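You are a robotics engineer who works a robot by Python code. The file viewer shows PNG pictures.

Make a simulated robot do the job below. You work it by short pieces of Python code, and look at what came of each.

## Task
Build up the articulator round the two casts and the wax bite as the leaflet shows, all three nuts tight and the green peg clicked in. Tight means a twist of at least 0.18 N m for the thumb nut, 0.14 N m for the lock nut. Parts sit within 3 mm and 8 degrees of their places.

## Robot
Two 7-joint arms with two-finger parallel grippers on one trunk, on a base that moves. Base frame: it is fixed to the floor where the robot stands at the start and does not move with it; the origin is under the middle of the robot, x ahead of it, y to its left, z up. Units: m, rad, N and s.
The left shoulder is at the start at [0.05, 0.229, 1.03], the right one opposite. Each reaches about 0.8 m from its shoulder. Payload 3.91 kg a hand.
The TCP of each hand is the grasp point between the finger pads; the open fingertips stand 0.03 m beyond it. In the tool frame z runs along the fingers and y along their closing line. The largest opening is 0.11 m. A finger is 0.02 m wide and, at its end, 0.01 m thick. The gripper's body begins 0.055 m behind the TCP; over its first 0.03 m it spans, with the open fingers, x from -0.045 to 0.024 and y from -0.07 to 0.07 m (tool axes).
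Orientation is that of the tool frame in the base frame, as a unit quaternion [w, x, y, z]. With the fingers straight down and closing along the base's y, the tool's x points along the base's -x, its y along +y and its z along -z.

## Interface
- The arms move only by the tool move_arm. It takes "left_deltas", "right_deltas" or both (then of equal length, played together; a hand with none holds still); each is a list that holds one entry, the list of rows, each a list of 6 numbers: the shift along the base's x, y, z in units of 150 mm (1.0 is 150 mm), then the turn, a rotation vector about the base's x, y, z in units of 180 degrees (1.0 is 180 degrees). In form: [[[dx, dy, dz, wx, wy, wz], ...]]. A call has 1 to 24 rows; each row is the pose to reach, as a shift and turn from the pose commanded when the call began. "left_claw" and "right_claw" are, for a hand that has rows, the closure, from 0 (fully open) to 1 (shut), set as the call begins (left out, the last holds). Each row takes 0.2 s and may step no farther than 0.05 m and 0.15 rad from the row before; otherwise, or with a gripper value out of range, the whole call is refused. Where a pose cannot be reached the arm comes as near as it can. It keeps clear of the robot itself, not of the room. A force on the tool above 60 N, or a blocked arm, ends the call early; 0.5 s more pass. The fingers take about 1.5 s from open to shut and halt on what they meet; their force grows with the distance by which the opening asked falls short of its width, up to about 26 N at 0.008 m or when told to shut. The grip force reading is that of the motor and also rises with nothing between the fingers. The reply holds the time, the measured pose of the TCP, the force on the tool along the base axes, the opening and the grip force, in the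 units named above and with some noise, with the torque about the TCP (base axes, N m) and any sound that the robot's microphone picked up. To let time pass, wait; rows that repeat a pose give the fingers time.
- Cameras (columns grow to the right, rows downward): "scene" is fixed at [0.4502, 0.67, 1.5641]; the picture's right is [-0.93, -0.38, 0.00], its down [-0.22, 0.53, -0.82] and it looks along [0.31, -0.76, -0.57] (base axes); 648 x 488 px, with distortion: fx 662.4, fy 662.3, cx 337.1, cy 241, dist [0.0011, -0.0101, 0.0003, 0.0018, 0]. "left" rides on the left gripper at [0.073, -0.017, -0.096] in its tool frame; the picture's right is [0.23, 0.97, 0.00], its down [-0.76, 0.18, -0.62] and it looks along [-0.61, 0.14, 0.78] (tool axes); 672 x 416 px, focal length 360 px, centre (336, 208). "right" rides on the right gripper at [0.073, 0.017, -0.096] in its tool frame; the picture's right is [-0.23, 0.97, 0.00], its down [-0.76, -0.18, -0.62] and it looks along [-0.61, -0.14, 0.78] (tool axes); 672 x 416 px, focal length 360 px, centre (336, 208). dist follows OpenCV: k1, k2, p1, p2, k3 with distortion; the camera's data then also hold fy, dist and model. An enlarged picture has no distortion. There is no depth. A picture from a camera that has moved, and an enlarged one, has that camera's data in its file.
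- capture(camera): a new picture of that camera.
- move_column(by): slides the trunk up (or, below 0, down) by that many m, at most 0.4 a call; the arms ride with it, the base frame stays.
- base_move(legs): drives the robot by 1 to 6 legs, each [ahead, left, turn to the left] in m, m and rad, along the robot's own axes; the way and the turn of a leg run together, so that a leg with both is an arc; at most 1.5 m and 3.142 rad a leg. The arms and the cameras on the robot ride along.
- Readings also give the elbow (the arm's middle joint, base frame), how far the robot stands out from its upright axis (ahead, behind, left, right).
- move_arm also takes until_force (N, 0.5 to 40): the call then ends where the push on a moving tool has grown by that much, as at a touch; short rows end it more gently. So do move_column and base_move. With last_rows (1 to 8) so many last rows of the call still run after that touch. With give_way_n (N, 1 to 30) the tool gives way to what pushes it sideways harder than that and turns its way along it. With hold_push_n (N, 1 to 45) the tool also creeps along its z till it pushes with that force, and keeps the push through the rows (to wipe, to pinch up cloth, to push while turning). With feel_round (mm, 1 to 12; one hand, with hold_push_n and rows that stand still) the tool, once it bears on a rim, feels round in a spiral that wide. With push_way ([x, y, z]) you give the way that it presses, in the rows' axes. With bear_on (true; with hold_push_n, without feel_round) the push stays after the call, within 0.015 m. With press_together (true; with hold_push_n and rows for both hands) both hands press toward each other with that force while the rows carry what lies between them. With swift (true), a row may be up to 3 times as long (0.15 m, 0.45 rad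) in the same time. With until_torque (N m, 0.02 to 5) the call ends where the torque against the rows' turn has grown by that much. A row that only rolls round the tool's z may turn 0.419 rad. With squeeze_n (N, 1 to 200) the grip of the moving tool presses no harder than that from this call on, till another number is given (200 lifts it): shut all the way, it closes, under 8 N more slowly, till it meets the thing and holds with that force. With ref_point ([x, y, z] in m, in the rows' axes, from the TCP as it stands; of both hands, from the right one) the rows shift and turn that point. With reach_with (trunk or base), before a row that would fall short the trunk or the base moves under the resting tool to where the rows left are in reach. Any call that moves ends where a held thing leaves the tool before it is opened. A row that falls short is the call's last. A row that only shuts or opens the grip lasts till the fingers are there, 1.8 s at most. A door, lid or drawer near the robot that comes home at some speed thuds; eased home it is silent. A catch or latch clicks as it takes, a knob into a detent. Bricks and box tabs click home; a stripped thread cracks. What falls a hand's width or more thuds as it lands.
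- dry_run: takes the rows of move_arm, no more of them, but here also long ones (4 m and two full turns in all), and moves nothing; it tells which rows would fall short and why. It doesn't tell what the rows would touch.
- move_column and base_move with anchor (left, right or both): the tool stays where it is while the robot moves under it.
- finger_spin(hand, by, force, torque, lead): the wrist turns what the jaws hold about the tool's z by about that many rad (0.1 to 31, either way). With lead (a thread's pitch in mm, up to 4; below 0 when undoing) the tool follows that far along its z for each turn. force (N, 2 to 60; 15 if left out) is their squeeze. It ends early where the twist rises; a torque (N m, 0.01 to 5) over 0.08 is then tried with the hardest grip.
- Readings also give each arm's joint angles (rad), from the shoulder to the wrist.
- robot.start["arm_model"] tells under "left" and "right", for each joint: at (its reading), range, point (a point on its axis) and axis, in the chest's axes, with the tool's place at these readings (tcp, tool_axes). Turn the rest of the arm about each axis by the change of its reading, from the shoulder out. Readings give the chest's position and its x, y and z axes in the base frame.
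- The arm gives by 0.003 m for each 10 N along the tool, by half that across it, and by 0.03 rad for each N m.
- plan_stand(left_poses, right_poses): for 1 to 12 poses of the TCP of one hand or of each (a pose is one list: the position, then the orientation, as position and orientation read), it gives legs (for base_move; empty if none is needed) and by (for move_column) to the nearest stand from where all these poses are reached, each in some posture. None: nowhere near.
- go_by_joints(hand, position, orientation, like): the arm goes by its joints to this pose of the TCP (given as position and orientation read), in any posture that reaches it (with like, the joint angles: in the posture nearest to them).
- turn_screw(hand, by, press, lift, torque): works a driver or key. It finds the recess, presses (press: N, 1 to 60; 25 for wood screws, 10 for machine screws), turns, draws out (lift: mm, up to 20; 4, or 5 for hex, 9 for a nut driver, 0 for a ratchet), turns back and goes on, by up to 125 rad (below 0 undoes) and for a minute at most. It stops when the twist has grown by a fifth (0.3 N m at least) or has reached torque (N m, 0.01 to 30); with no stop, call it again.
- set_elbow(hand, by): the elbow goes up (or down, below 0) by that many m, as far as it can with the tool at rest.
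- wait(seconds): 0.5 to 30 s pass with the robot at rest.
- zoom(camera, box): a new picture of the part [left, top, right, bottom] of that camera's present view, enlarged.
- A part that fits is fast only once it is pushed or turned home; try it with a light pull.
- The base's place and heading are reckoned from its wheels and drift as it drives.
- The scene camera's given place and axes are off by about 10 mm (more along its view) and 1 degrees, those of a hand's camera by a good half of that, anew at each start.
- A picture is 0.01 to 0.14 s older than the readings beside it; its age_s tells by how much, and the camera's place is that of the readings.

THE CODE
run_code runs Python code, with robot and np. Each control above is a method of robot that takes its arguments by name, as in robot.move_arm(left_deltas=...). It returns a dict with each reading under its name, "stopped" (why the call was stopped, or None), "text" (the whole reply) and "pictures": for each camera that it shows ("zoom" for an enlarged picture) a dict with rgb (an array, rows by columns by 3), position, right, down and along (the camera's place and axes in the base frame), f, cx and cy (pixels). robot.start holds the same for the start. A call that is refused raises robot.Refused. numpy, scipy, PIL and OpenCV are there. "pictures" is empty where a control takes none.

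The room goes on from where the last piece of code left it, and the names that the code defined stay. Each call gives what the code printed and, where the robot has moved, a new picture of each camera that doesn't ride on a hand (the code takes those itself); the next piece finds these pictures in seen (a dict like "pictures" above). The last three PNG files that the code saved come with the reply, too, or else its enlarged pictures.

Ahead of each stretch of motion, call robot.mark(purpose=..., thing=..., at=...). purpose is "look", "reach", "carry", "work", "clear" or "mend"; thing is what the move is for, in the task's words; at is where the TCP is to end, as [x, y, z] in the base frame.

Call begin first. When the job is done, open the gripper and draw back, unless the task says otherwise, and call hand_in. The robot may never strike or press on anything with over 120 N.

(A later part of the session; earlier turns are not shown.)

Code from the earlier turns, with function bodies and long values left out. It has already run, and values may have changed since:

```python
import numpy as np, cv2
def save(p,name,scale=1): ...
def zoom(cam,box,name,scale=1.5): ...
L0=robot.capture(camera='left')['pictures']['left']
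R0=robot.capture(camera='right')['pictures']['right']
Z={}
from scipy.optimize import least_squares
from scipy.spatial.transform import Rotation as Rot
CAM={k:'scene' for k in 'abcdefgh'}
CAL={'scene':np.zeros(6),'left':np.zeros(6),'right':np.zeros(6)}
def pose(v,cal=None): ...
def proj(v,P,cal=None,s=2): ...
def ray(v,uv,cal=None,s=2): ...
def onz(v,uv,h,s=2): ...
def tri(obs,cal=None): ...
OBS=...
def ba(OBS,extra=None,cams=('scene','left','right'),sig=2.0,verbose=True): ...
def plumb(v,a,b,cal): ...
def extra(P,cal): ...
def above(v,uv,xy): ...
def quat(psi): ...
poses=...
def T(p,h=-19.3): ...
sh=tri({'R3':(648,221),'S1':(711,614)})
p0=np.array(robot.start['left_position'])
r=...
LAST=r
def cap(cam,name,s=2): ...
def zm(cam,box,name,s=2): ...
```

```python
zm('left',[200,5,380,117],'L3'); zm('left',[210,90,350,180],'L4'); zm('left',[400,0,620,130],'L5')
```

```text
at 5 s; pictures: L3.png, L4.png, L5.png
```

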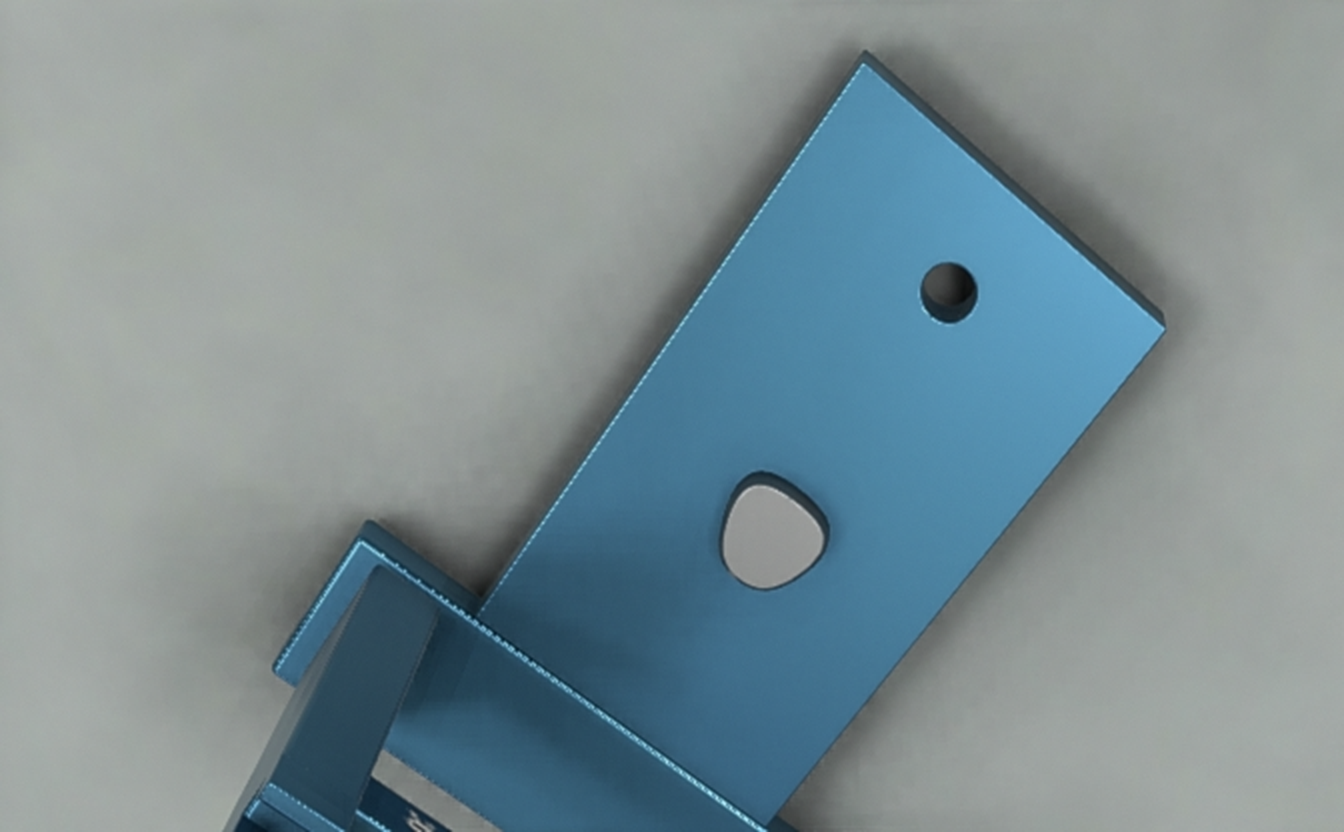

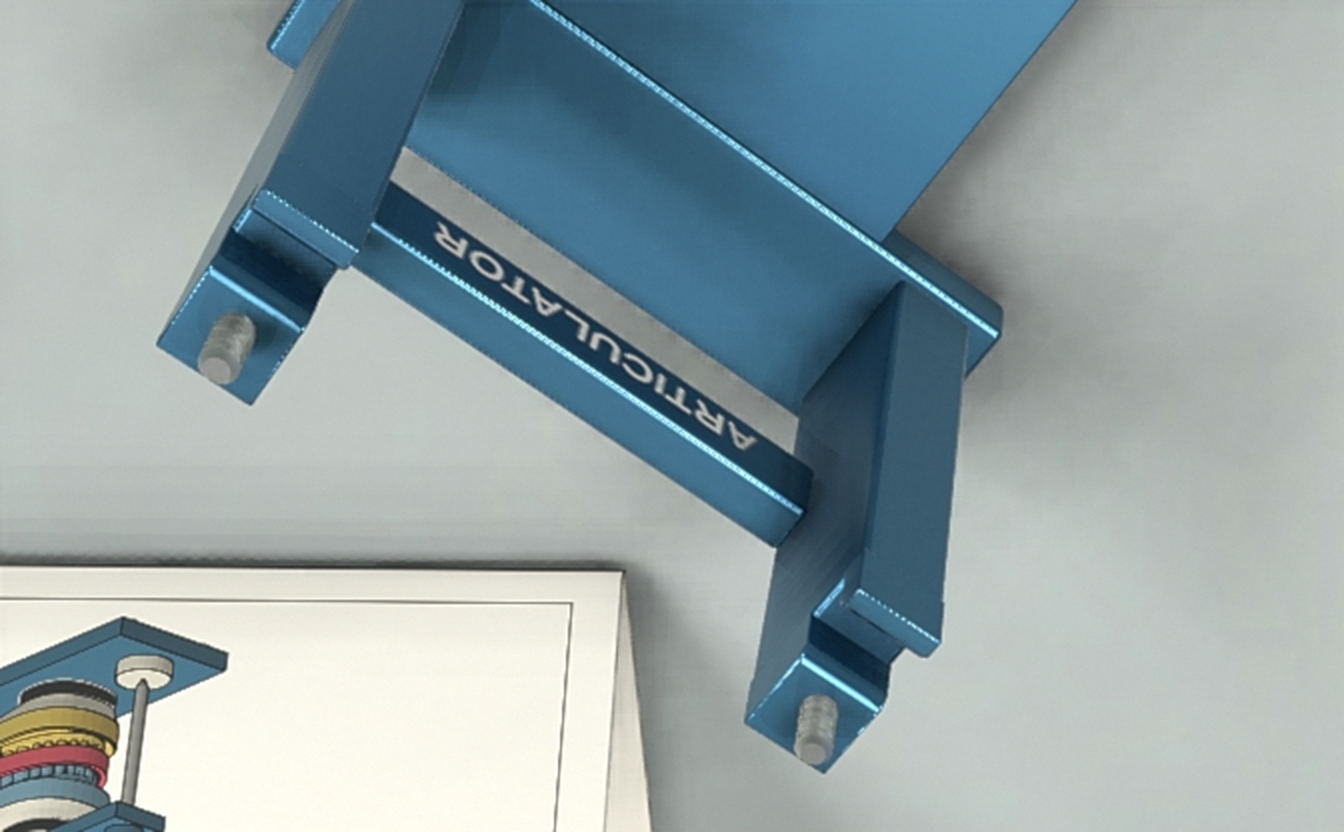

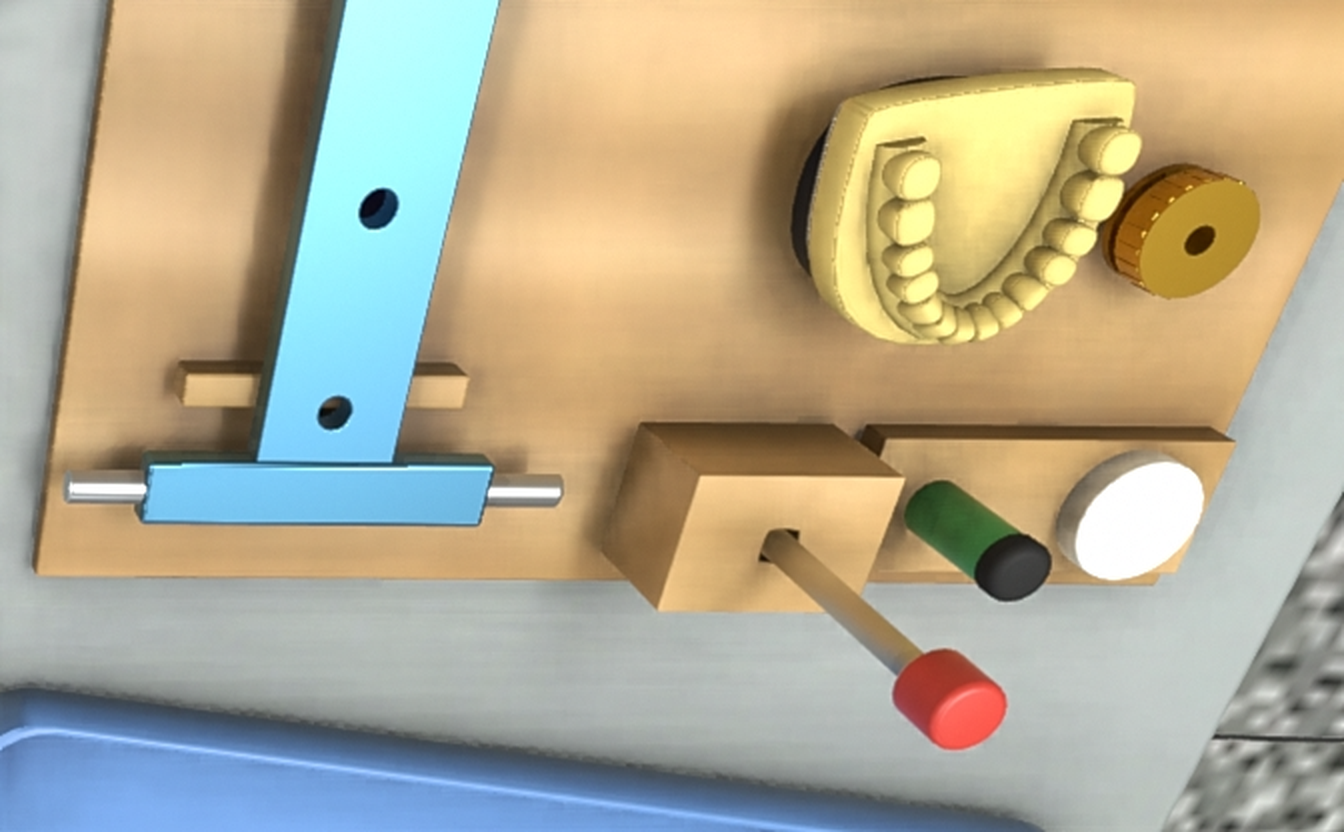

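```python
ST={v:None for v in Z}
for v in ['R1','R2','R0','R3','R4']: ST[v]='r0'
for v in ['L0','L1']: ST[v]='l0'
for v in ['L2','L3','L4','L5']: ST[v]='l1'
ST['R5']='r1'
CAL['drift']=np.zeros(6)
def pose(v,cal=None):
    cal=cal or CAL; z=Z[v]; c=cal[CAM[v]]
    if '_R' not in z:
        R=np.array([z['right'],z['down'],z['along']]).T; U,_,Vt=np.linalg.svd(R); z['_R']=U@Vt
    R=z['_R']; p=np.array(z['position'])+R@c[:3]; R=R@cv2.Rodrigues(c[3:].copy())[0]
    s=ST.get(v)
    if s in cal:
        p=p+cal[s][:3]; R=cv2.Rodrigues(cal[s][3:].copy())[0]@R
    if s in('r0','l0'):
        D=cv2.Rodrigues(cal['drift'][3:].copy())[0]; c0=np.array([0.3,0,0]); p=D@(p-c0)+c0+cal['drift'][:3]; R=D@R
    return p,R
PRI={'scene':np.array([.007,.007,.012,.012,.012,.012]),'left':np.array([.004]*3+[.007]*3),'right':np.array([.004]*3+[.007]*3),'drift':np.array([.005,.005,1e-4,1e-4,1e-4,.01])}
STP=np.array([.0005]*3+[.001]*3)
def ba(OBS,extra=None,sig=1.5,verbose=True,show=None):
    sts=sorted({ST.get(v) for o in OBS.values() for v in o}-{None})
    for s in sts: CAL.setdefault(s,np.zeros(6))
    cams=['scene','left','right','drift']+sts
    names=list(OBS); P0=np.array([tri(OBS[k]) for k in names]); ix={k:i for i,k in enumerate(names)}
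    byv={}
    for k in names:
        for v,uv in OBS[k].items(): byv.setdefault(v,[[],[]]); byv[v][0].append(ix[k]); byv[v][1].append(uv)
    x0=np.r_[np.concatenate([CAL[c] for c in cams]),P0.ravel()]
    def un(x):
        cal=dict(CAL)
        for i,c in enumerate(cams): cal[c]=x[6*i:6*i+6]
        return cal,x[6*len(cams):].reshape(-1,3)
    def f(x):
        cal,A=un(x); r=[cal[c]/PRI.get(c,STP) for c in cams]
        for v,(ii,uv) in byv.items(): r.append(((proj(v,A[ii],cal)-np.array(uv))/sig).ravel())
        if extra: r.append(np.array(extra(dict(zip(names,A)),cal)))
        return np.concatenate(r)
    s=least_squares(f,x0,x_scale=0.001,loss='soft_l1',f_scale=2.0,max_nfev=40); cal,A=un(s.x); P=dict(zip(names,A))
    if verbose:
        print('cost',s.cost); [print(c,cal[c]) for c in cams]
        try:
            C=np.linalg.inv(s.jac.T@s.jac); print('sd left',np.sqrt(np.diag(C))[6:12])
        except Exception: pass
        for k in (show or names): print(k,P[k],[(v,tuple(int(a) for a in (proj(v,P[k],cal)-uv).round(0))) for v,uv in OBS[k].items()])
    return cal,P
def add(k,**o): OBS.setdefault(k,{}).update(o)
add('bFR',L3=(865,63)); add('bFL',L3=(1166,328)); add('bHole',L3=(949,293)); add('bCR',L3=(361,542)); add('bJR',L3=(478,615))
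add('bCL',L4=(999,337)); add('bJL',g=(382,275),L4=(882,243))
add('sL',h=(265,165),L4=(815,752)); add('sR',h=(948,84),L4=(217,369))
add('key',g=(711,410),L3=(772,537),R1=(715,402))
add('aH1',L5=(335,413)); add('aH2',L5=(378,208)); add('n2',c=(122,739),L5=(1199,240))
add('white',a=(317,680),L5=(1138,519)); add('blk1',a=(877,269),L5=(905,477)); add('blk2',a=(1177,46),L5=(697,475)); add('blk3',a=(690,148),L5=(857,612))
add('rk1',a=(268,932),L5=(1236,441)); add('pinT',b=(287,152),L5=(967,715)); add('grT',a=(597,222),L5=(1019,572))
add('brd2',e=(538,94),L5=(37,573),R2=(206,742))
_e0=extra
def extra(P,cal):
    r=_e0(P,cal)
    for grp in (['sL','sR'],['blk1','blk2','blk3'],['n1','n2'],['brd1','brd2'],['bJL','bJR']):
        z=np.array([P[k][2] for k in grp]); r+=list((z-z.mean())/0.0003)
    return r
cal,P=ba(OBS,extra); CAL.update(cal)
```

```text
cost 27.502311660990365
scene [ 0.0053 -0.0063  0.0037  0.0001 -0.0286  0.0088]
left [ 0.0024  0.0009 -0.0047 -0.0027  0.0005  0.01  ]
right [ 0.0009 -0.0015  0.0071  0.0066 -0.0032  0.0009]
drift [-0.0002  0.0006 -0.     -0.      0.      0.0106]
l0 [-0.     -0.     -0.     -0.      0.0001  0.0001]
l1 [ 0.      0.      0.0001  0.0001 -0.0002 -0.0002]
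r0 [ 0.      0.     -0.0001 -0.      0.0001 -0.0001]
sd left [0.0031 0.0029 0.0036 0.0025 0.0036 0.0036]
bFL [ 0.7558 -0.1577  0.8668] [('g', (1, 0)), ('R1', (1, 0)), ('L3', (0, 1))]
bFR [ 0.6937 -0.2003  0.8671] [('g', (-1, 0)), ('R1', (0, -1)), ('L3', (0, 0))]
bHole [ 0.7372 -0.1971  0.867 ] [('g', (0, 0)), ('R1', (0, 0)), ('L3', (0, 0))]
bCL [ 0.8563 -0.2553  0.8668] [('g', (0, 0)), ('R1', (1, 0)), ('L4', (0, 0))]
bCR [ 0.7488 -0.3295  0.867 ] [('g', (-1, -1)), ('R1', (0, -1)), ('L3', (-1, -1))]
aH1 [ 0.8188 -0.0231  0.881 ] [('e', (0, 0)), ('R2', (1, -1)), ('L5', (0, 0))]
aH2 [ 0.7745 -0.0097  0.881 ] [('e', (0, 0)), ('R2', (0, -1)), ('L1', (1, 1)), ('L5', (0, 0))]
aBoss [0.7169 0.008  0.8963] [('e', (0, 0)), ('R2', (0, 0)), ('L1', (1, 0))]
aF1 [ 0.7008 -0.0048  0.881 ] [('e', (0, -1)), ('R2', (1, -1)), ('L1', (0, -1))]
aF2 [0.7105 0.0275 0.881 ] [('e', (0, 1)), ('R2', (0, 1)), ('L1', (-2, 2))]
nB [0.6964 0.1209 0.8757] [('d', (0, 0)), ('L1', (0, 0))]
n1 [0.7469 0.1108 0.8758] [('c', (0, 0)), ('L1', (0, -1))]
brd1 [ 0.5989 -0.022   0.8586] [('f', (1, 1)), ('R2', (0, 2))]
bFLb [ 0.7559 -0.1576  0.8553] [('g', (0, -1)), ('R1', (0, -2))]
bFRb [ 0.693  -0.1994  0.8563] [('g', (0, 0)), ('R1', (0, 0))]
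bJR [ 0.7706 -0.3122  0.867 ] [('g', (2, 2)), ('R1', (-1, 1)), ('L3', (1, 2))]
bJL [ 0.8328 -0.2696  0.867 ] [('g', (0, 0)), ('L4', (0, 0))]
sL [ 0.8588 -0.2813  0.991 ] [('h', (0, 0)), ('L4', (0, 0))]
sR [ 0.7731 -0.3409  0.9909] [('h', (0, 0)), ('L4', (0, 0))]
key [ 0.7702 -0.2456  0.8737] [('g', (0, 0)), ('L3', (0, -1)), ('R1', (-1, 1))]
n2 [0.838  0.1771 0.8757] [('c', (0, 0)), ('L5', (0, -1))]
white [0.9038 0.17   0.8799] [('a', (0, 0)), ('L5', (0, 1))]
blk1 [0.8662 0.1036 0.8984] [('a', (0, 0)), ('L5', (-1, 0))]
blk2 [0.8519 0.056  0.898 ] [('a', (0, -1)), ('L5', (1, 0))]
blk3 [0.898  0.0942 0.8984] [('a', (-1, 0)), ('L5', (-1, -2))]
rk1 [0.8944 0.1967 0.8697] [('a', (0, 0)), ('L5', (0, -1))]
pinT [0.8771 0.0756 0.9924] [('b', (0, 0)), ('L5', (0, 0))]
grT [0.8898 0.1236 0.9157] [('a', (0, 0)), ('L5', (0, 1))]
brd2 [ 0.8477 -0.0973  0.8586] [('e', (1, 1)), ('L5', (1, 1)), ('R2', (-1, 2))]
at 5 s; pictures: none, as the robot has not moved
```

```python
zm('left',[110,85,230,160],'Fa0'); zm('left',[425,150,545,225],'Fb0')
ST['Fa0']=ST['Fb0']='l1'
CUR={'p':np.array([0.6750,-0.1713,1.3303]),'psi':-29.18}
def bez(pts,t):
    pts=[np.asarray(p,float) for p in pts]
    while len(pts)>1: pts=[(1-t)*a+t*b for a,b in zip(pts[:-1],pts[1:])]
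    return pts[0]
def plan(ctrl,psi=None,v=0.04,w=0.135,turn=(0,1),start=None,hold=0):
    s=start or CUR; p0=s['p']; psi=s['psi'] if psi is None else psi
    ts=np.linspace(0,1,401); Pp=np.array([bez([p0]+list(ctrl),t) for t in ts])
    L=np.r_[0,np.cumsum(np.linalg.norm(np.diff(Pp,axis=0),axis=1))]; u=L/max(L[-1],1e-9) if L[-1]>1e-6 else ts
    a=np.clip((u-turn[0])/(turn[1]-turn[0]),0,1)*np.radians(psi-s['psi'])
    c=np.r_[0,np.cumsum(np.maximum(np.diff(L)/v,np.abs(np.diff(a))/w))]
    n=int(np.ceil(c[-1]-1e-9))+(2 if c[-1]>1.5 else 1); n=max(n,2)
    wts=np.ones(n)
    if n>=4: wts[0]=.4; wts[1]=.8; wts[-1]=.3; wts[-2]=.7
    while c[-1]*wts.max()/wts.sum()>1.05: wts=np.insert(wts,len(wts)//2,1.0)
    cc=np.cumsum(wts)/wts.sum()*c[-1]
    rows=[[float((np.interp(x,c,Pp[:,i])-p0[i])/0.15) for i in range(3)]+[0.,0.,float(np.interp(x,c,a)/np.pi)] for x in cc]
    return rows+[rows[-1]]*hold,{'p':Pp[-1].copy(),'psi':psi}
def dry(seq):
    rows=[[*[float(x) for x in (np.array(p)-CUR['p'])/0.15],0,0,(ps-CUR['psi'])/180] for p,ps in seq]
    print(robot.dry_run(left_deltas=[rows])['text'])
dry([((0.904,0.17,1.05),15),((0.904,0.17,0.90),15),((0.904,0.17,1.03),15),((0.737,-0.197,1.0),15),((0.737,-0.197,0.9),15),((0.737,-0.197,1.0),15),((0.811,0.118,1.03),-9),((0.811,0.118,0.91),-9),((0.811,0.118,1.03),-9),((0.77,-0.246,1.03),124),((0.77,-0.246,0.92),124),((0.77,-0.246,1.03),124),((0.66,0.01,0.98),165),((0.66,0.01,0.89),165),((0.66,0.01,1.0),165),((0.733,0.195,1.0),-2),((0.733,0.195,0.92),-2),((0.859,-0.281,1.04),124),((0.773,-0.341,1.04),124),((0.737,-0.197,1.17),90)])
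```

```text
Traceback (most recent call last):
  File "code18", line 25, in <module>
    dry([((0.904,0.17,1.05),15),((0.904,0.17,0.90),15),((0.904,0.17,1.03),15),((0.737,-0.197,1.0),15),((0.737,-0.197,0.9),15),((0.737,-0.197,1.0),15),((0.811,0.118,1.03),-9),((0.811,0.118,0.91),-9),((0.811,0.118,1.03),-9),((0.77,-0.246,1.03),124),((0.77,-0.246,0.92),124),((0.77,-0.246,1.03),124),((0.66,0.01,0.98),165),((0.66,0.01,0.89),165),((0.66,0.01,1.0),165),((0.733,0.195,1.0),-2),((0.733,0.195,0.92),-2),((0.859,-0.281,1.04),124),((0.773,-0.341,1.04),124),((0.737,-0.197,1.17),90)])
    ~~~^^^^^^^^^^^^^^^^^^^^^^^^^^^^^^^^^^^^^^^^^^^^^^^^^^^^^^^^^^^^^^^^^^^^^^^^^^^^^^^^^^^^^^^^^^^^^^^^^^^^^^^^^^^^^^^^^^^^^^^^^^^^^^^^^^^^^^^^^^^^^^^^^^^^^^^^^^^^^^^^^^^^^^^^^^^^^^^^^^^^^^^^^^^^^^^^^^^^^^^^^^^^^^^^^^^^^^^^^^^^^^^^^^^^^^^^^^^^^^^^^^^^^^^^^^^^^^^^^^^^^^^^^^^^^^^^^^^^^^^^^^^^^^^^^^^^^^^^^^^^^^^^^^^^^^^^^^^^^^^^^^^^^^^^^^^^^^^^^^^^^^^^^^^^^^^^^^^^^^^^^^^^^^^^^^^^^^^^^^^^^^^^^^^^^^^^^^^^^^^^^^^^^^^^^^^^^^^^^^^^^^^^^^^^^^^^^^^^^^^^^^^^^^^^^^^^^^^^^^^^^^^^^^^^^^^^^^^^^^^^^^^
  File "code18", line 24, in dry
    print(robot.dry_run(left_deltas=[rows])['text'])
          ~~~~~~~~~~~~~^^^^^^^^^^^^^^^^^^^^
Refused: row 20 goes too far
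at 5 s; pictures: scene, Fa0.png, Fb0.png
```

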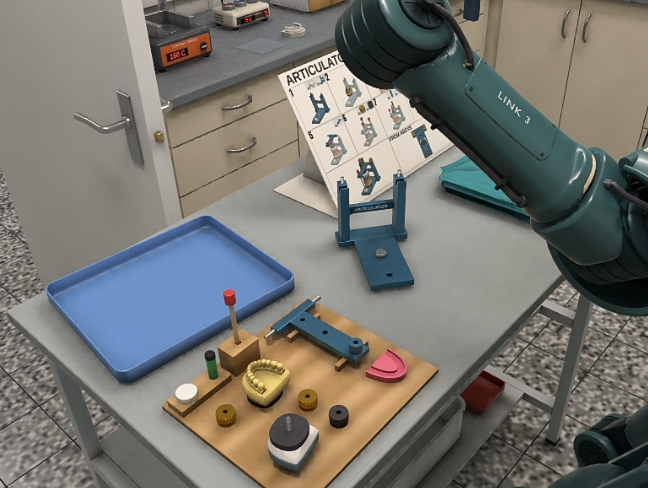

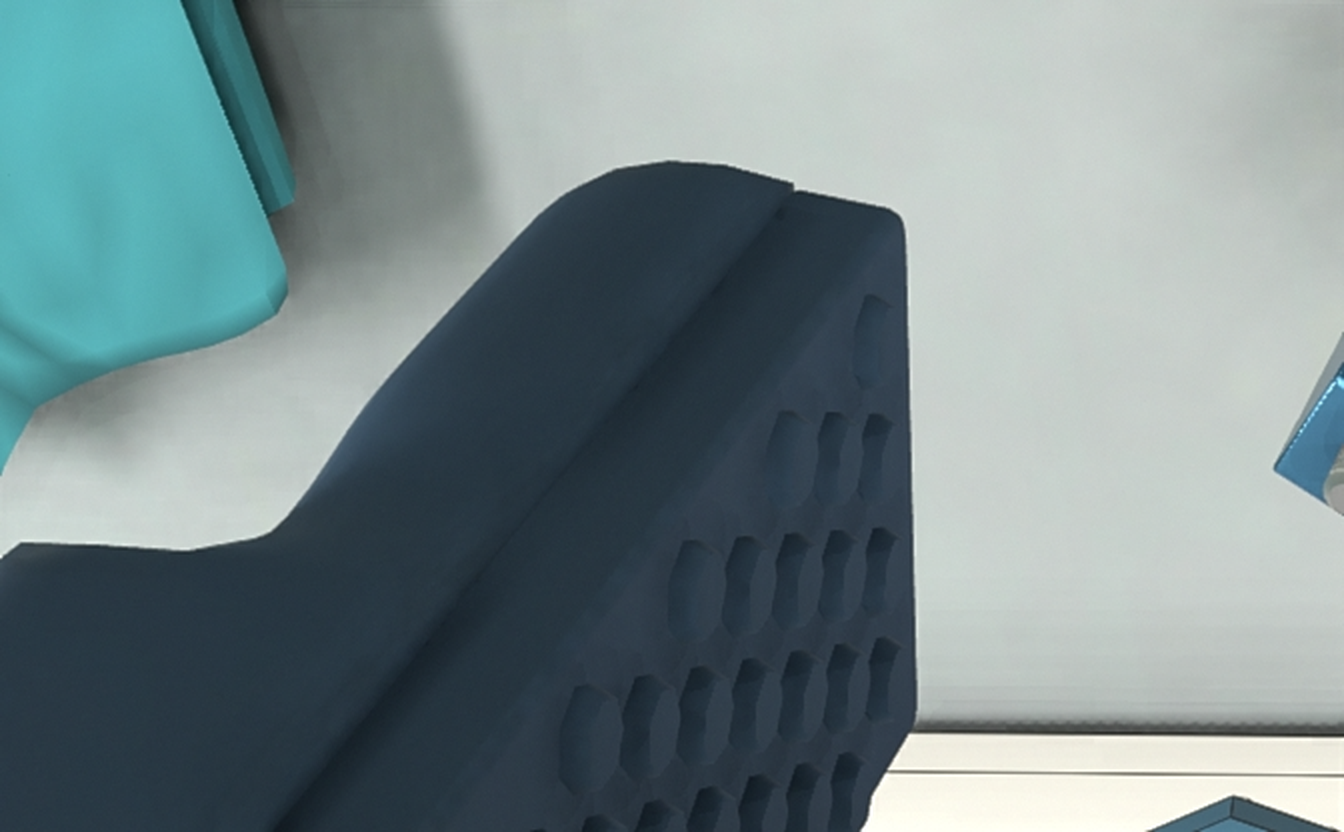

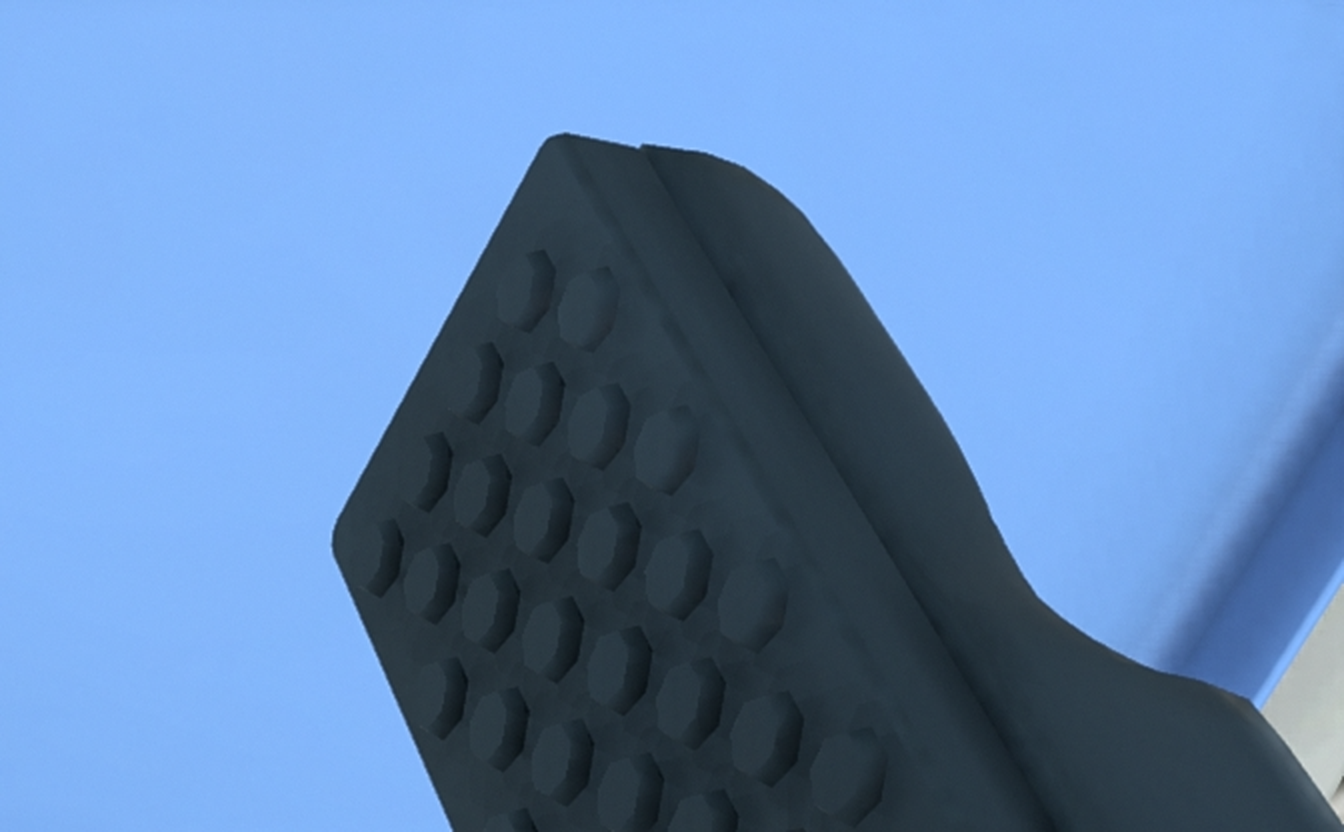

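```python
seq=[((0.904,0.17,1.05),15),((0.904,0.17,0.90),15),((0.904,0.17,1.03),15),((0.737,-0.197,1.0),15),((0.737,-0.197,0.9),15),((0.737,-0.197,1.0),15),((0.811,0.118,1.03),-9),((0.811,0.118,0.91),-9),((0.811,0.118,1.03),-9),((0.77,-0.246,1.03),124),((0.77,-0.246,0.92),124),((0.77,-0.246,1.03),124),((0.66,0.01,0.98),165),((0.66,0.01,0.89),165),((0.66,0.01,1.0),165),((0.733,0.195,1.0),-2),((0.733,0.195,0.92),-2)]
dry(seq)
dry([((0.859,-0.281,1.04),124),((0.773,-0.341,1.04),124),((0.737,-0.197,1.17),90),((0.877,0.076,1.0),90)])
MP=np.array([0.0728,-0.0171,-0.0959]); _r=np.array([0.2284,0.9736,0.0]); _r/=np.linalg.norm(_r); _a=np.array([-0.6073,0.1417,0.7818]); _a-=_r*(_a@_r); _a/=np.linalg.norm(_a)
MR=np.array([_r,np.cross(_a,_r),_a]).T; print(MR.T)
def mount(cal=None):
    c=(cal or CAL)['left']; return MP+MR@c[:3], MR@cv2.Rodrigues(c[3:].copy())[0]
def tproj(v,Pt,cal=None,s=2):
    p,R=mount(cal); z=Z[v]; q=(np.asarray(Pt)-p)@R
    return np.stack([z['f']*q[...,0]/q[...,2]+z['cx'],z['f']*q[...,1]/q[...,2]+z['cy']],-1)*s
def tray(v,uv,cal=None,s=2):
    p,R=mount(cal); z=Z[v]; d=R@np.array([(uv[0]/s-z['cx'])/z['f'],(uv[1]/s-z['cy'])/z['f'],1]); return p,d/np.linalg.norm(d)
def tony(v,uv,y,cal=None):
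    p,d=tray(v,uv,cal); return p+d*(y-p[1])/d[1]
def tonz(v,uv,zz,cal=None):
    p,d=tray(v,uv,cal); return p+d*(zz-p[2])/d[2]
for c in (CAL,dict(CAL,left=np.zeros(6))):
    for v,uv,y in [('Fa0',(904,212),-.055),('Fa0',(917,722),-.055),('Fb0',(551,130),.055),('Fb0',(329,537),.055)]: print(tony(v,uv,y,c),tonz(v,uv,0.03,c))
```

```text
every row is in reach
every row is in reach
[[ 0.2284  0.9736  0.    ]
 [-0.7611  0.1785 -0.6236]
 [-0.6071  0.1424  0.7818]]
[ 0.0116 -0.055   0.0285] [ 0.0108 -0.0555  0.03  ]
[-0.0083 -0.055   0.0285] [-0.0092 -0.0555  0.03  ]
[0.015  0.055  0.0215] [0.0108 0.0599 0.03  ]
[-0.0037  0.055   0.0216] [-0.0091  0.0598  0.03  ]
[ 0.0124 -0.055   0.0252] [ 0.01   -0.0565  0.03  ]
[-0.0066 -0.055   0.0257] [-0.0094 -0.0563  0.03  ]
[0.011  0.055  0.0303] [0.0112 0.0548 0.03  ]
[-0.0081  0.055   0.0302] [-0.0079  0.0549  0.03  ]
at 5 s; pictures: scene
```

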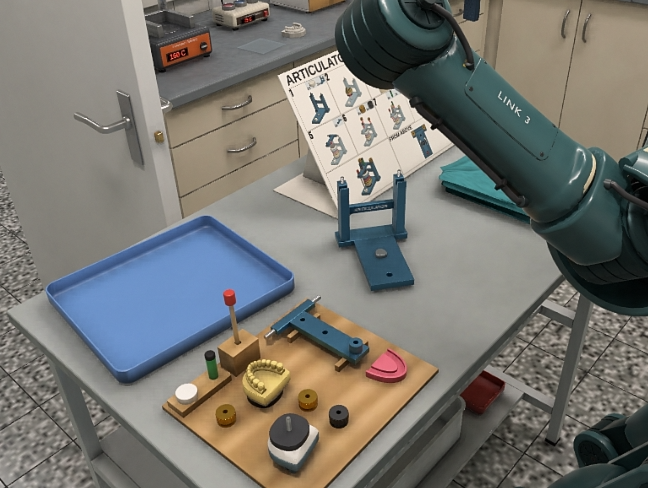

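```python
FING=[('Fa0',(904,212),1,-1,.1101),('Fa0',(917,722),-1,-1,.1101),('Fb0',(551,130),1,1,.1101),('Fb0',(329,537),-1,1,.1101)]
STP=np.array([.0007]*3+[.0015]*3)
CAL['fing']=np.zeros(6); PRI['fing']=np.array([.0005,.0005,.0005,1,1,1])
def ba(OBS,extra=None,sig=1.5,verbose=True,show=None):
    sts=sorted({ST.get(v) for o in OBS.values() for v in o}-{None})
    for s in sts: CAL.setdefault(s,np.zeros(6))
    cams=['scene','left','right','drift','fing']+sts
    names=list(OBS); P0=np.array([tri(OBS[k]) for k in names]); ix={k:i for i,k in enumerate(names)}
    byv={}
    for k in names:
        for v,uv in OBS[k].items(): byv.setdefault(v,[[],[]]); byv[v][0].append(ix[k]); byv[v][1].append(uv)
    x0=np.r_[np.concatenate([CAL[c] for c in cams]),P0.ravel()]
    def un(x):
        cal=dict(CAL)
        for i,c in enumerate(cams): cal[c]=x[6*i:6*i+6]
        return cal,x[6*len(cams):].reshape(-1,3)
    def fres(cal):
        F=cal['fing']; return [tproj(v,[sx*(.0097+F[0]),sy*(g/2+.0003+F[1]),.0297+F[2]],cal)-uv for v,uv,sx,sy,g in FING]
    def f(x):
        cal,A=un(x); r=[cal[c]/PRI.get(c,STP) for c in cams]
        for v,(ii,uv) in byv.items(): r.append(((proj(v,A[ii],cal)-np.array(uv))/sig).ravel())
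        r+= [a/4 for a in fres(cal)]
        if extra: r.append(np.array(extra(dict(zip(names,A)),cal)))
        return np.concatenate(r)
    s=least_squares(f,x0,x_scale=0.001,loss='soft_l1',f_scale=2.0,max_nfev=40); cal,A=un(s.x); P=dict(zip(names,A))
    if verbose:
        print('cost',s.cost); [print(c,cal[c]) for c in cams]; print('fing',np.round(fres(cal)).ravel())
        try:
            C=np.linalg.inv(s.jac.T@s.jac); print('sd left',np.sqrt(np.diag(C))[6:12])
        except Exception: pass
        for k in (show or names): print(k,P[k],[(v,tuple(int(a) for a in (proj(v,P[k],cal)-uv).round(0))) for v,uv in OBS[k].items()])
    return cal,P
cal,P=ba(OBS,extra,show=['white','bHole','key','grT','pinT','rk1','sL','sR']); CAL.update(cal)
LOG=[]
def brief(r):
    q=r['left_orientation']; psi=np.degrees(2*np.arctan2(-q[1],q[2]))
    print('t',r['time'],'pos',np.array(r['left_position']),'psi %.2f'%psi,'q',q,'F',r['left_wrist_force'],'M',r['left_moment'],'gap',r['left_finger_gap'],'gf',r['left_gripper_force'],'j',r['left_joint angles'],'elbow',r['left_elbow'],'chest z',r['chest position'][2],'stopped',r['stopped'])
    std=('time','left_','right_','trunk travel','robot x','stands out','chest')
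    for l in r['text'].split('\n'):
        if not l.startswith(std): print('  >>',l)
def go(ctrl,psi=None,gap=None,v=0.04,w=0.135,turn=(0,1),hold=0,**kw):
    global LAST
    rows,end=plan(ctrl,psi,v,w,turn,hold=hold)
    assert len(rows)<=24,len(rows)
    if gap is not None: kw['left_claw']=float(np.clip(1-gap/0.11,0,1))
    r=robot.move_arm(left_deltas=[rows],**kw); LAST=r; LOG.append(r)
    CUR.update(end)
    if r['stopped'] or any(k in kw for k in('hold_push_n','give_way_n')): CUR['p']=np.array(r['left_position'])
    print(len(rows),'rows; cmd',end['p'],end['psi']); brief(r); return r
W=P['white']
robot.mark(purpose='reach',thing='white incisal table',at=[W[0],W[1],0.902])
r=go([(0.86,0.11,1.20),(W[0],W[1],1.10),(W[0],W[1],0.965)],psi=15,gap=0.046,v=0.045,turn=(0,0.8))
cap('left','L6'); ST['L6']='l2'
```

```text
cost 28.98620601430398
scene [ 0.0038 -0.0052  0.009   0.0001 -0.0282  0.0092]
left [ 0.0002  0.0007  0.0004 -0.0026  0.0001  0.0102]
right [ 0.0002 -0.0014  0.012   0.0065 -0.0035  0.0012]
drift [-0.0007 -0.0007 -0.      0.      0.      0.0103]
fing [-0.0001  0.0003 -0.0001 -0.      0.      0.    ]
l0 [-0.0001 -0.     -0.0001 -0.0001  0.0003  0.0002]
l1 [ 0.      0.0001  0.0002  0.0002 -0.0005 -0.0005]
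r0 [ 0.0001 -0.     -0.0002 -0.      0.0003 -0.0001]
fing [ 0.  1.  0. -1. -0. -1.  0.  1.]
sd left [0.0005 0.0005 0.0013 0.0026 0.003  0.0013]
white [0.9063 0.1668 0.8759] [('a', (0, 0)), ('L5', (0, 1))]
bHole [ 0.7395 -0.2002  0.8631] [('g', (0, 0)), ('R1', (0, 0)), ('L3', (0, 0))]
key [ 0.7724 -0.2487  0.8697] [('g', (0, 0)), ('L3', (0, -1)), ('R1', (-1, 1))]
grT [0.8923 0.1204 0.9117] [('a', (0, 0)), ('L5', (0, 1))]
pinT [0.8795 0.0724 0.9885] [('b', (0, 0)), ('L5', (0, 0))]
rk1 [0.8969 0.1935 0.8657] [('a', (0, 0)), ('L5', (0, -1))]
sL [ 0.861  -0.2845  0.9871] [('h', (0, 0)), ('L4', (0, 0))]
sR [ 0.7752 -0.344   0.9869] [('h', (0, 0)), ('L4', (0, 0))]
16 rows; cmd [0.9063 0.1668 0.965 ] 15
t 8.9 pos [0.9057 0.1677 0.9643] psi 14.93 q [0.0, -0.13, 0.992, 0.002] F [0.3, 0.6, -0.3] M [-0.02, 0.02, 0.03] gap 0.0458 gf 0.0 j [1.983, 1.386, -2.159, 1.306, -1.454, 1.415, -2.484] elbow [0.6247, 0.264, 1.1985] chest z 1.1795 stopped None
  >> left joints allow a turn about the tool's z of: [0.524, -5.411]
at 9 s; pictures: scene, L6.png
```

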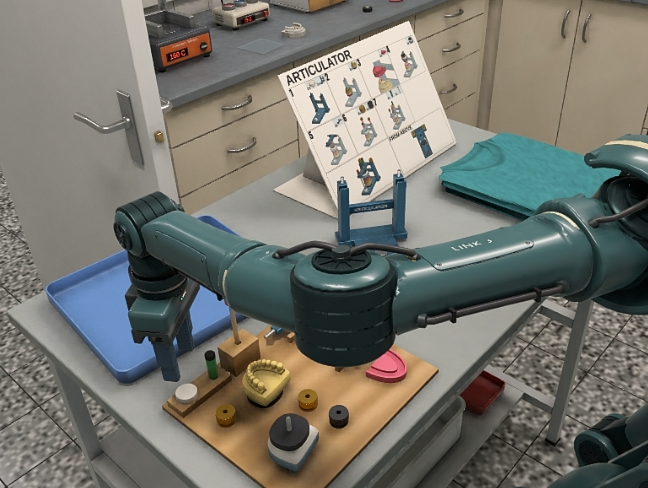

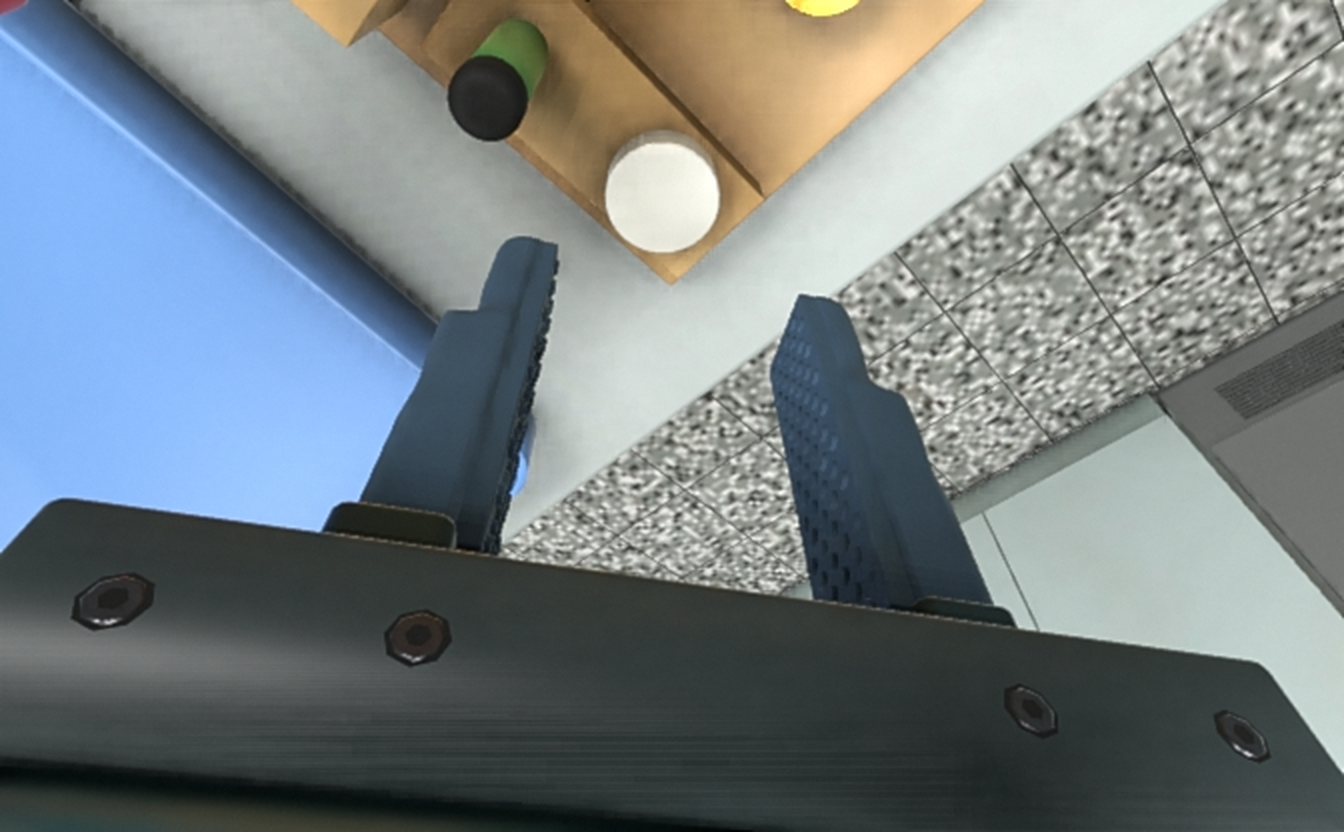

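```python
zm('left',[200,0,440,149],'L7'); zm('left',[240,100,440,224],'L8'); ST['L7']=ST['L8']='l2'
zm('scene',[110,270,260,420],'S2')
```

```text
at 9 s; pictures: L7.png, L8.png, S2.png
```

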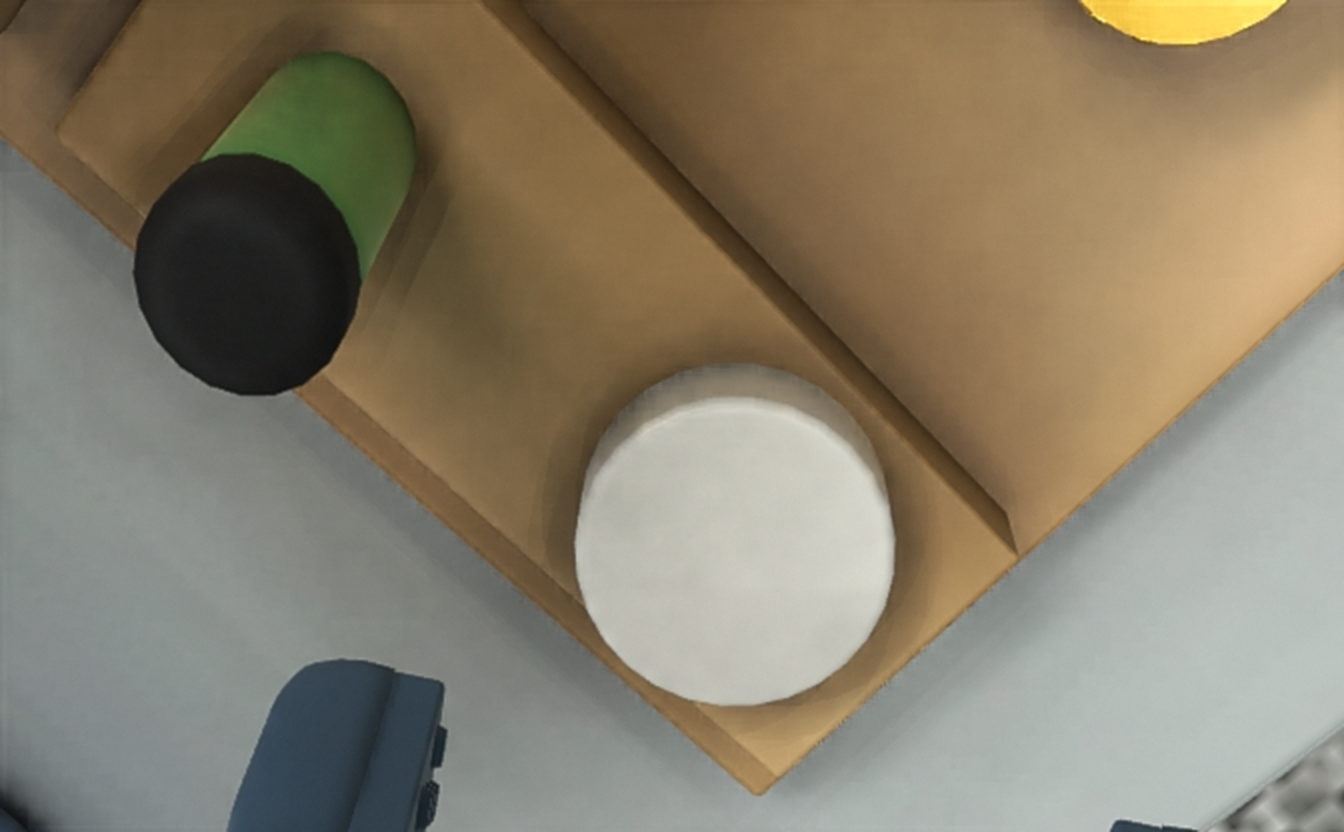

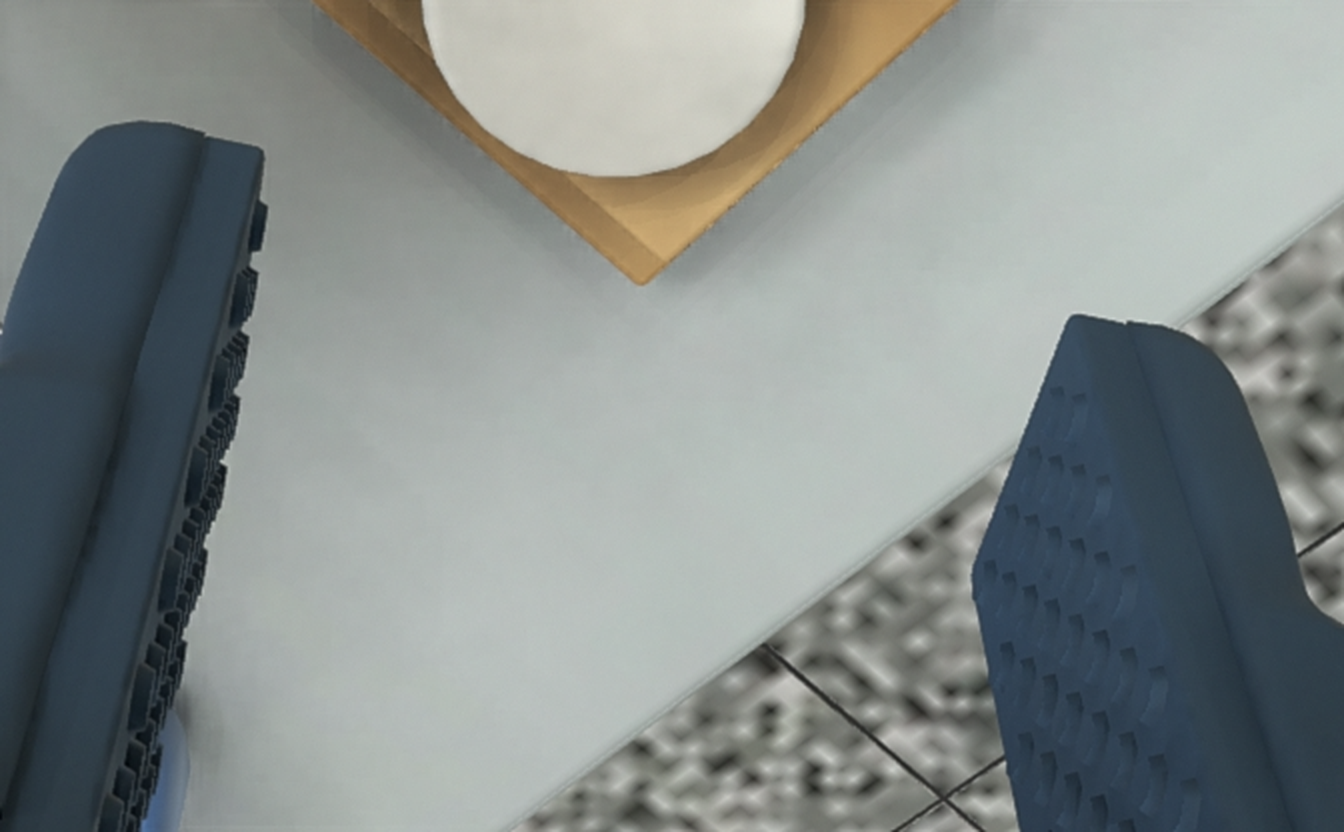

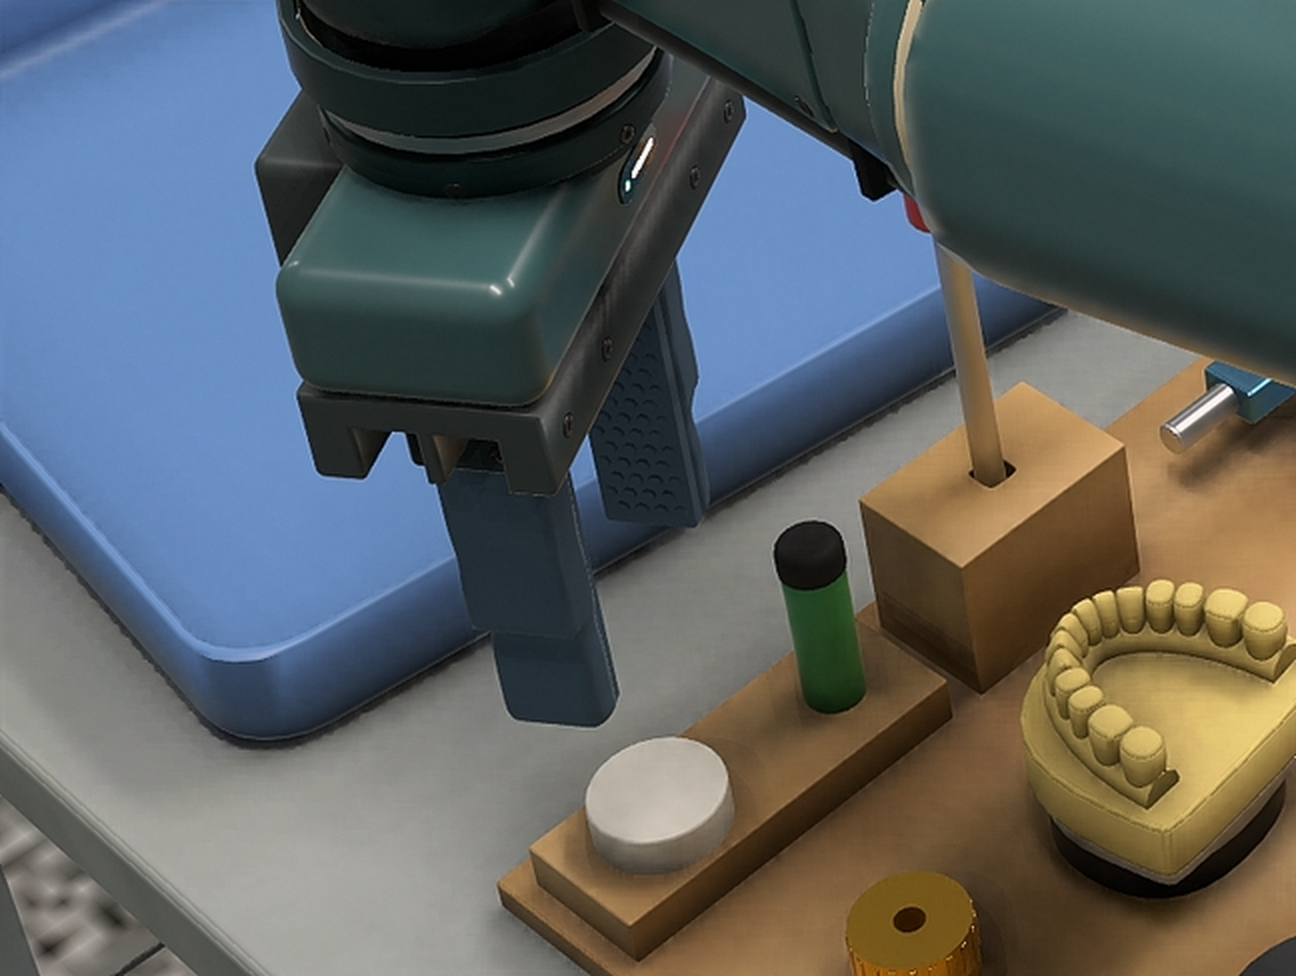

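```python
FING+=[('L8',(265,148),1,-1,.0458),('L8',(1073,313),1,1,.0458),('L8',(970,585),-1,1,.0458)]
add('rk1',L7=(1017,554)); add('rk2',a=(81,791),L7=(777,778)); add('brd3',a=(22,855),L7=(760,797)); add('white',L7=(735,552)); add('blk3',L6=(347,47))
def toolpose(v,cal=None):
    p,R=pose(v,cal); mp,mR=mount(cal); Rt=R@mR.T; return p-Rt@mp,Rt
SF=[('S2','L8',(605,519),-1,-1,.0458),('S2','L8',(696,527),1,-1,.0458)]
_e1=extra
def extra(P,cal):
    r=_e1(P,cal); F=cal['fing']
    for sv,lv,uv,sx,sy,g in SF:
        t,R=toolpose(lv,cal); r+=list((proj(sv,t+R@np.array([sx*(.0097+F[0]),sy*(g/2+.0003+F[1]),.0297+F[2]]),cal)-uv)/2)
    r.append((P['rk1'][2]-P['rk2'][2])/0.0003); r.append((P['brd3'][2]-P['brd2'][2])/0.0003)
    return r
cal,P=ba(OBS,extra,show=['white','bHole','key','grT','pinT','rk1','rk2','brd3','blk3','sL','sR']); CAL.update(cal)
t,R=toolpose('L8'); print(t,R,P['white']-t)
print([onz('L7',uv,P['white'][2])-P['white'] for uv in [(576,545),(894,550),(735,397),(737,706)]])
```

```text
cost 39.38054130429289
scene [ 0.0038 -0.0073  0.01   -0.0007 -0.0286  0.0108]
left [-0.0002  0.0006 -0.0001 -0.0035  0.0019  0.0105]
right [ 0.0006 -0.0012  0.011   0.0063 -0.0022  0.0012]
drift [ 0.001  -0.001  -0.      0.      0.      0.0089]
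fing [ 0.      0.0005 -0.0001 -0.      0.     -0.    ]
l0 [-0.0001 -0.      0.0001 -0.0003 -0.0001  0.0002]
l1 [ 0.0003 -0.0001  0.0004  0.0002 -0.001  -0.0015]
l2 [-0.0003  0.0002 -0.0004  0.      0.0009  0.0003]
r0 [ 0.0001 -0.     -0.0002  0.      0.0003 -0.0001]
fing [-0.  1. -0.  2.  1. -1.  0.  3.  0.  0. -3. -1. -0. -9.]
sd left [0.0003 0.0005 0.0007 0.0021 0.002  0.0012]
white [0.9063 0.1667 0.8784] [('a', (3, 1)), ('L5', (1, 0)), ('L7', (-1, 2))]
bHole [ 0.7401 -0.1997  0.8647] [('g', (0, 0)), ('R1', (0, 0)), ('L3', (1, 0))]
key [ 0.7729 -0.2481  0.8713] [('g', (0, 0)), ('L3', (0, -1)), ('R1', (-1, 1))]
grT [0.8925 0.1202 0.914 ] [('a', (0, 0)), ('L5', (0, 1))]
pinT [0.8797 0.0723 0.9905] [('b', (0, 0)), ('L5', (0, 1))]
rk1 [0.8972 0.1934 0.8682] [('a', (0, 0)), ('L5', (0, -1)), ('L7', (0, 0))]
rk2 [0.9297 0.1838 0.8681] [('a', (-2, -1)), ('L7', (1, -2))]
brd3 [0.9383 0.1864 0.8562] [('a', (-1, -1)), ('L7', (1, -1))]
blk3 [0.9008 0.0909 0.8967] [('a', (-1, 0)), ('L5', (-2, -2)), ('L6', (0, 0))]
sL [ 0.8612 -0.2841  0.9885] [('h', (0, 0)), ('L4', (0, 0))]
sR [ 0.7755 -0.3433  0.9883] [('h', (0, -1)), ('L4', (0, 0))]
[0.9061 0.1683 0.9646] [[-0.967  -0.2547 -0.0001]
 [-0.2547  0.967   0.0034]
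 [-0.0008  0.0033 -1.    ]] [ 0.0002 -0.0016 -0.0863]
[array([ 0.006 , -0.0135,  0.    ]), array([-0.0072,  0.0131,  0.    ]), array([-0.0129, -0.0065,  0.    ]), array([0.0137, 0.0073, 0.    ])]
at 9 s; pictures: none, as the robot has not moved
```

```python
def rel(*ds,**kw): return go([CUR['p']+np.array(d) for d in ds],**kw)
def grip(gap=0.0,n=None,rows=1):
    global LAST
    kw={} if n is None else {'squeeze_n':n}
    r=robot.move_arm(left_deltas=[[[0.]*6]*rows],left_claw=float(1-gap/0.11),**kw); LAST=r; LOG.append(r); brief(r); return r
r=rel((0.0002,-0.0013,-0.02),(0.0002,-0.0013,-0.0648),v=0.022)
if not r['stopped'] and abs(r['left_wrist_force'][2])<4:
    r=grip(0,20)
cap('left','L9'); ST['L9']='l3'; zm('left',[256,100,416,200],'L10'); ST['L10']='l3'; zm('scene',[135,345,243,426],'S3')
```

```text
5 rows; cmd [0.9065 0.1655 0.9002] 15
t 10.3 pos [0.9054 0.1659 0.9001] psi 14.93 q [0.0, -0.13, 0.992, 0.002] F [-0.4, 1.2, 0.0] M [0.0, -0.03, 0.01] gap 0.0458 gf 0.0 j [1.81, 1.344, -2.189, 1.269, -1.4, 1.223, -2.494] elbow [0.6343, 0.2528, 1.1887] chest z 1.1795 stopped None
  >> left joints allow a turn about the tool's z of: [0.524, -5.411]
t 11.3 pos [0.9053 0.1659 0.9001] psi 14.93 q [0.0, -0.13, 0.992, 0.002] F [0.2, 0.6, 0.9] M [0.01, 0.05, 0.01] gap 0.0284 gf 18.1 j [1.81, 1.344, -2.187, 1.269, -1.4, 1.223, -2.494] elbow [0.6343, 0.2528, 1.1887] chest z 1.1795 stopped None
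  >> left joints allow a turn about the tool's z of: [0.524, -5.411]
at 11 s; pictures: scene, L9.png, L10.png, S3.png
```

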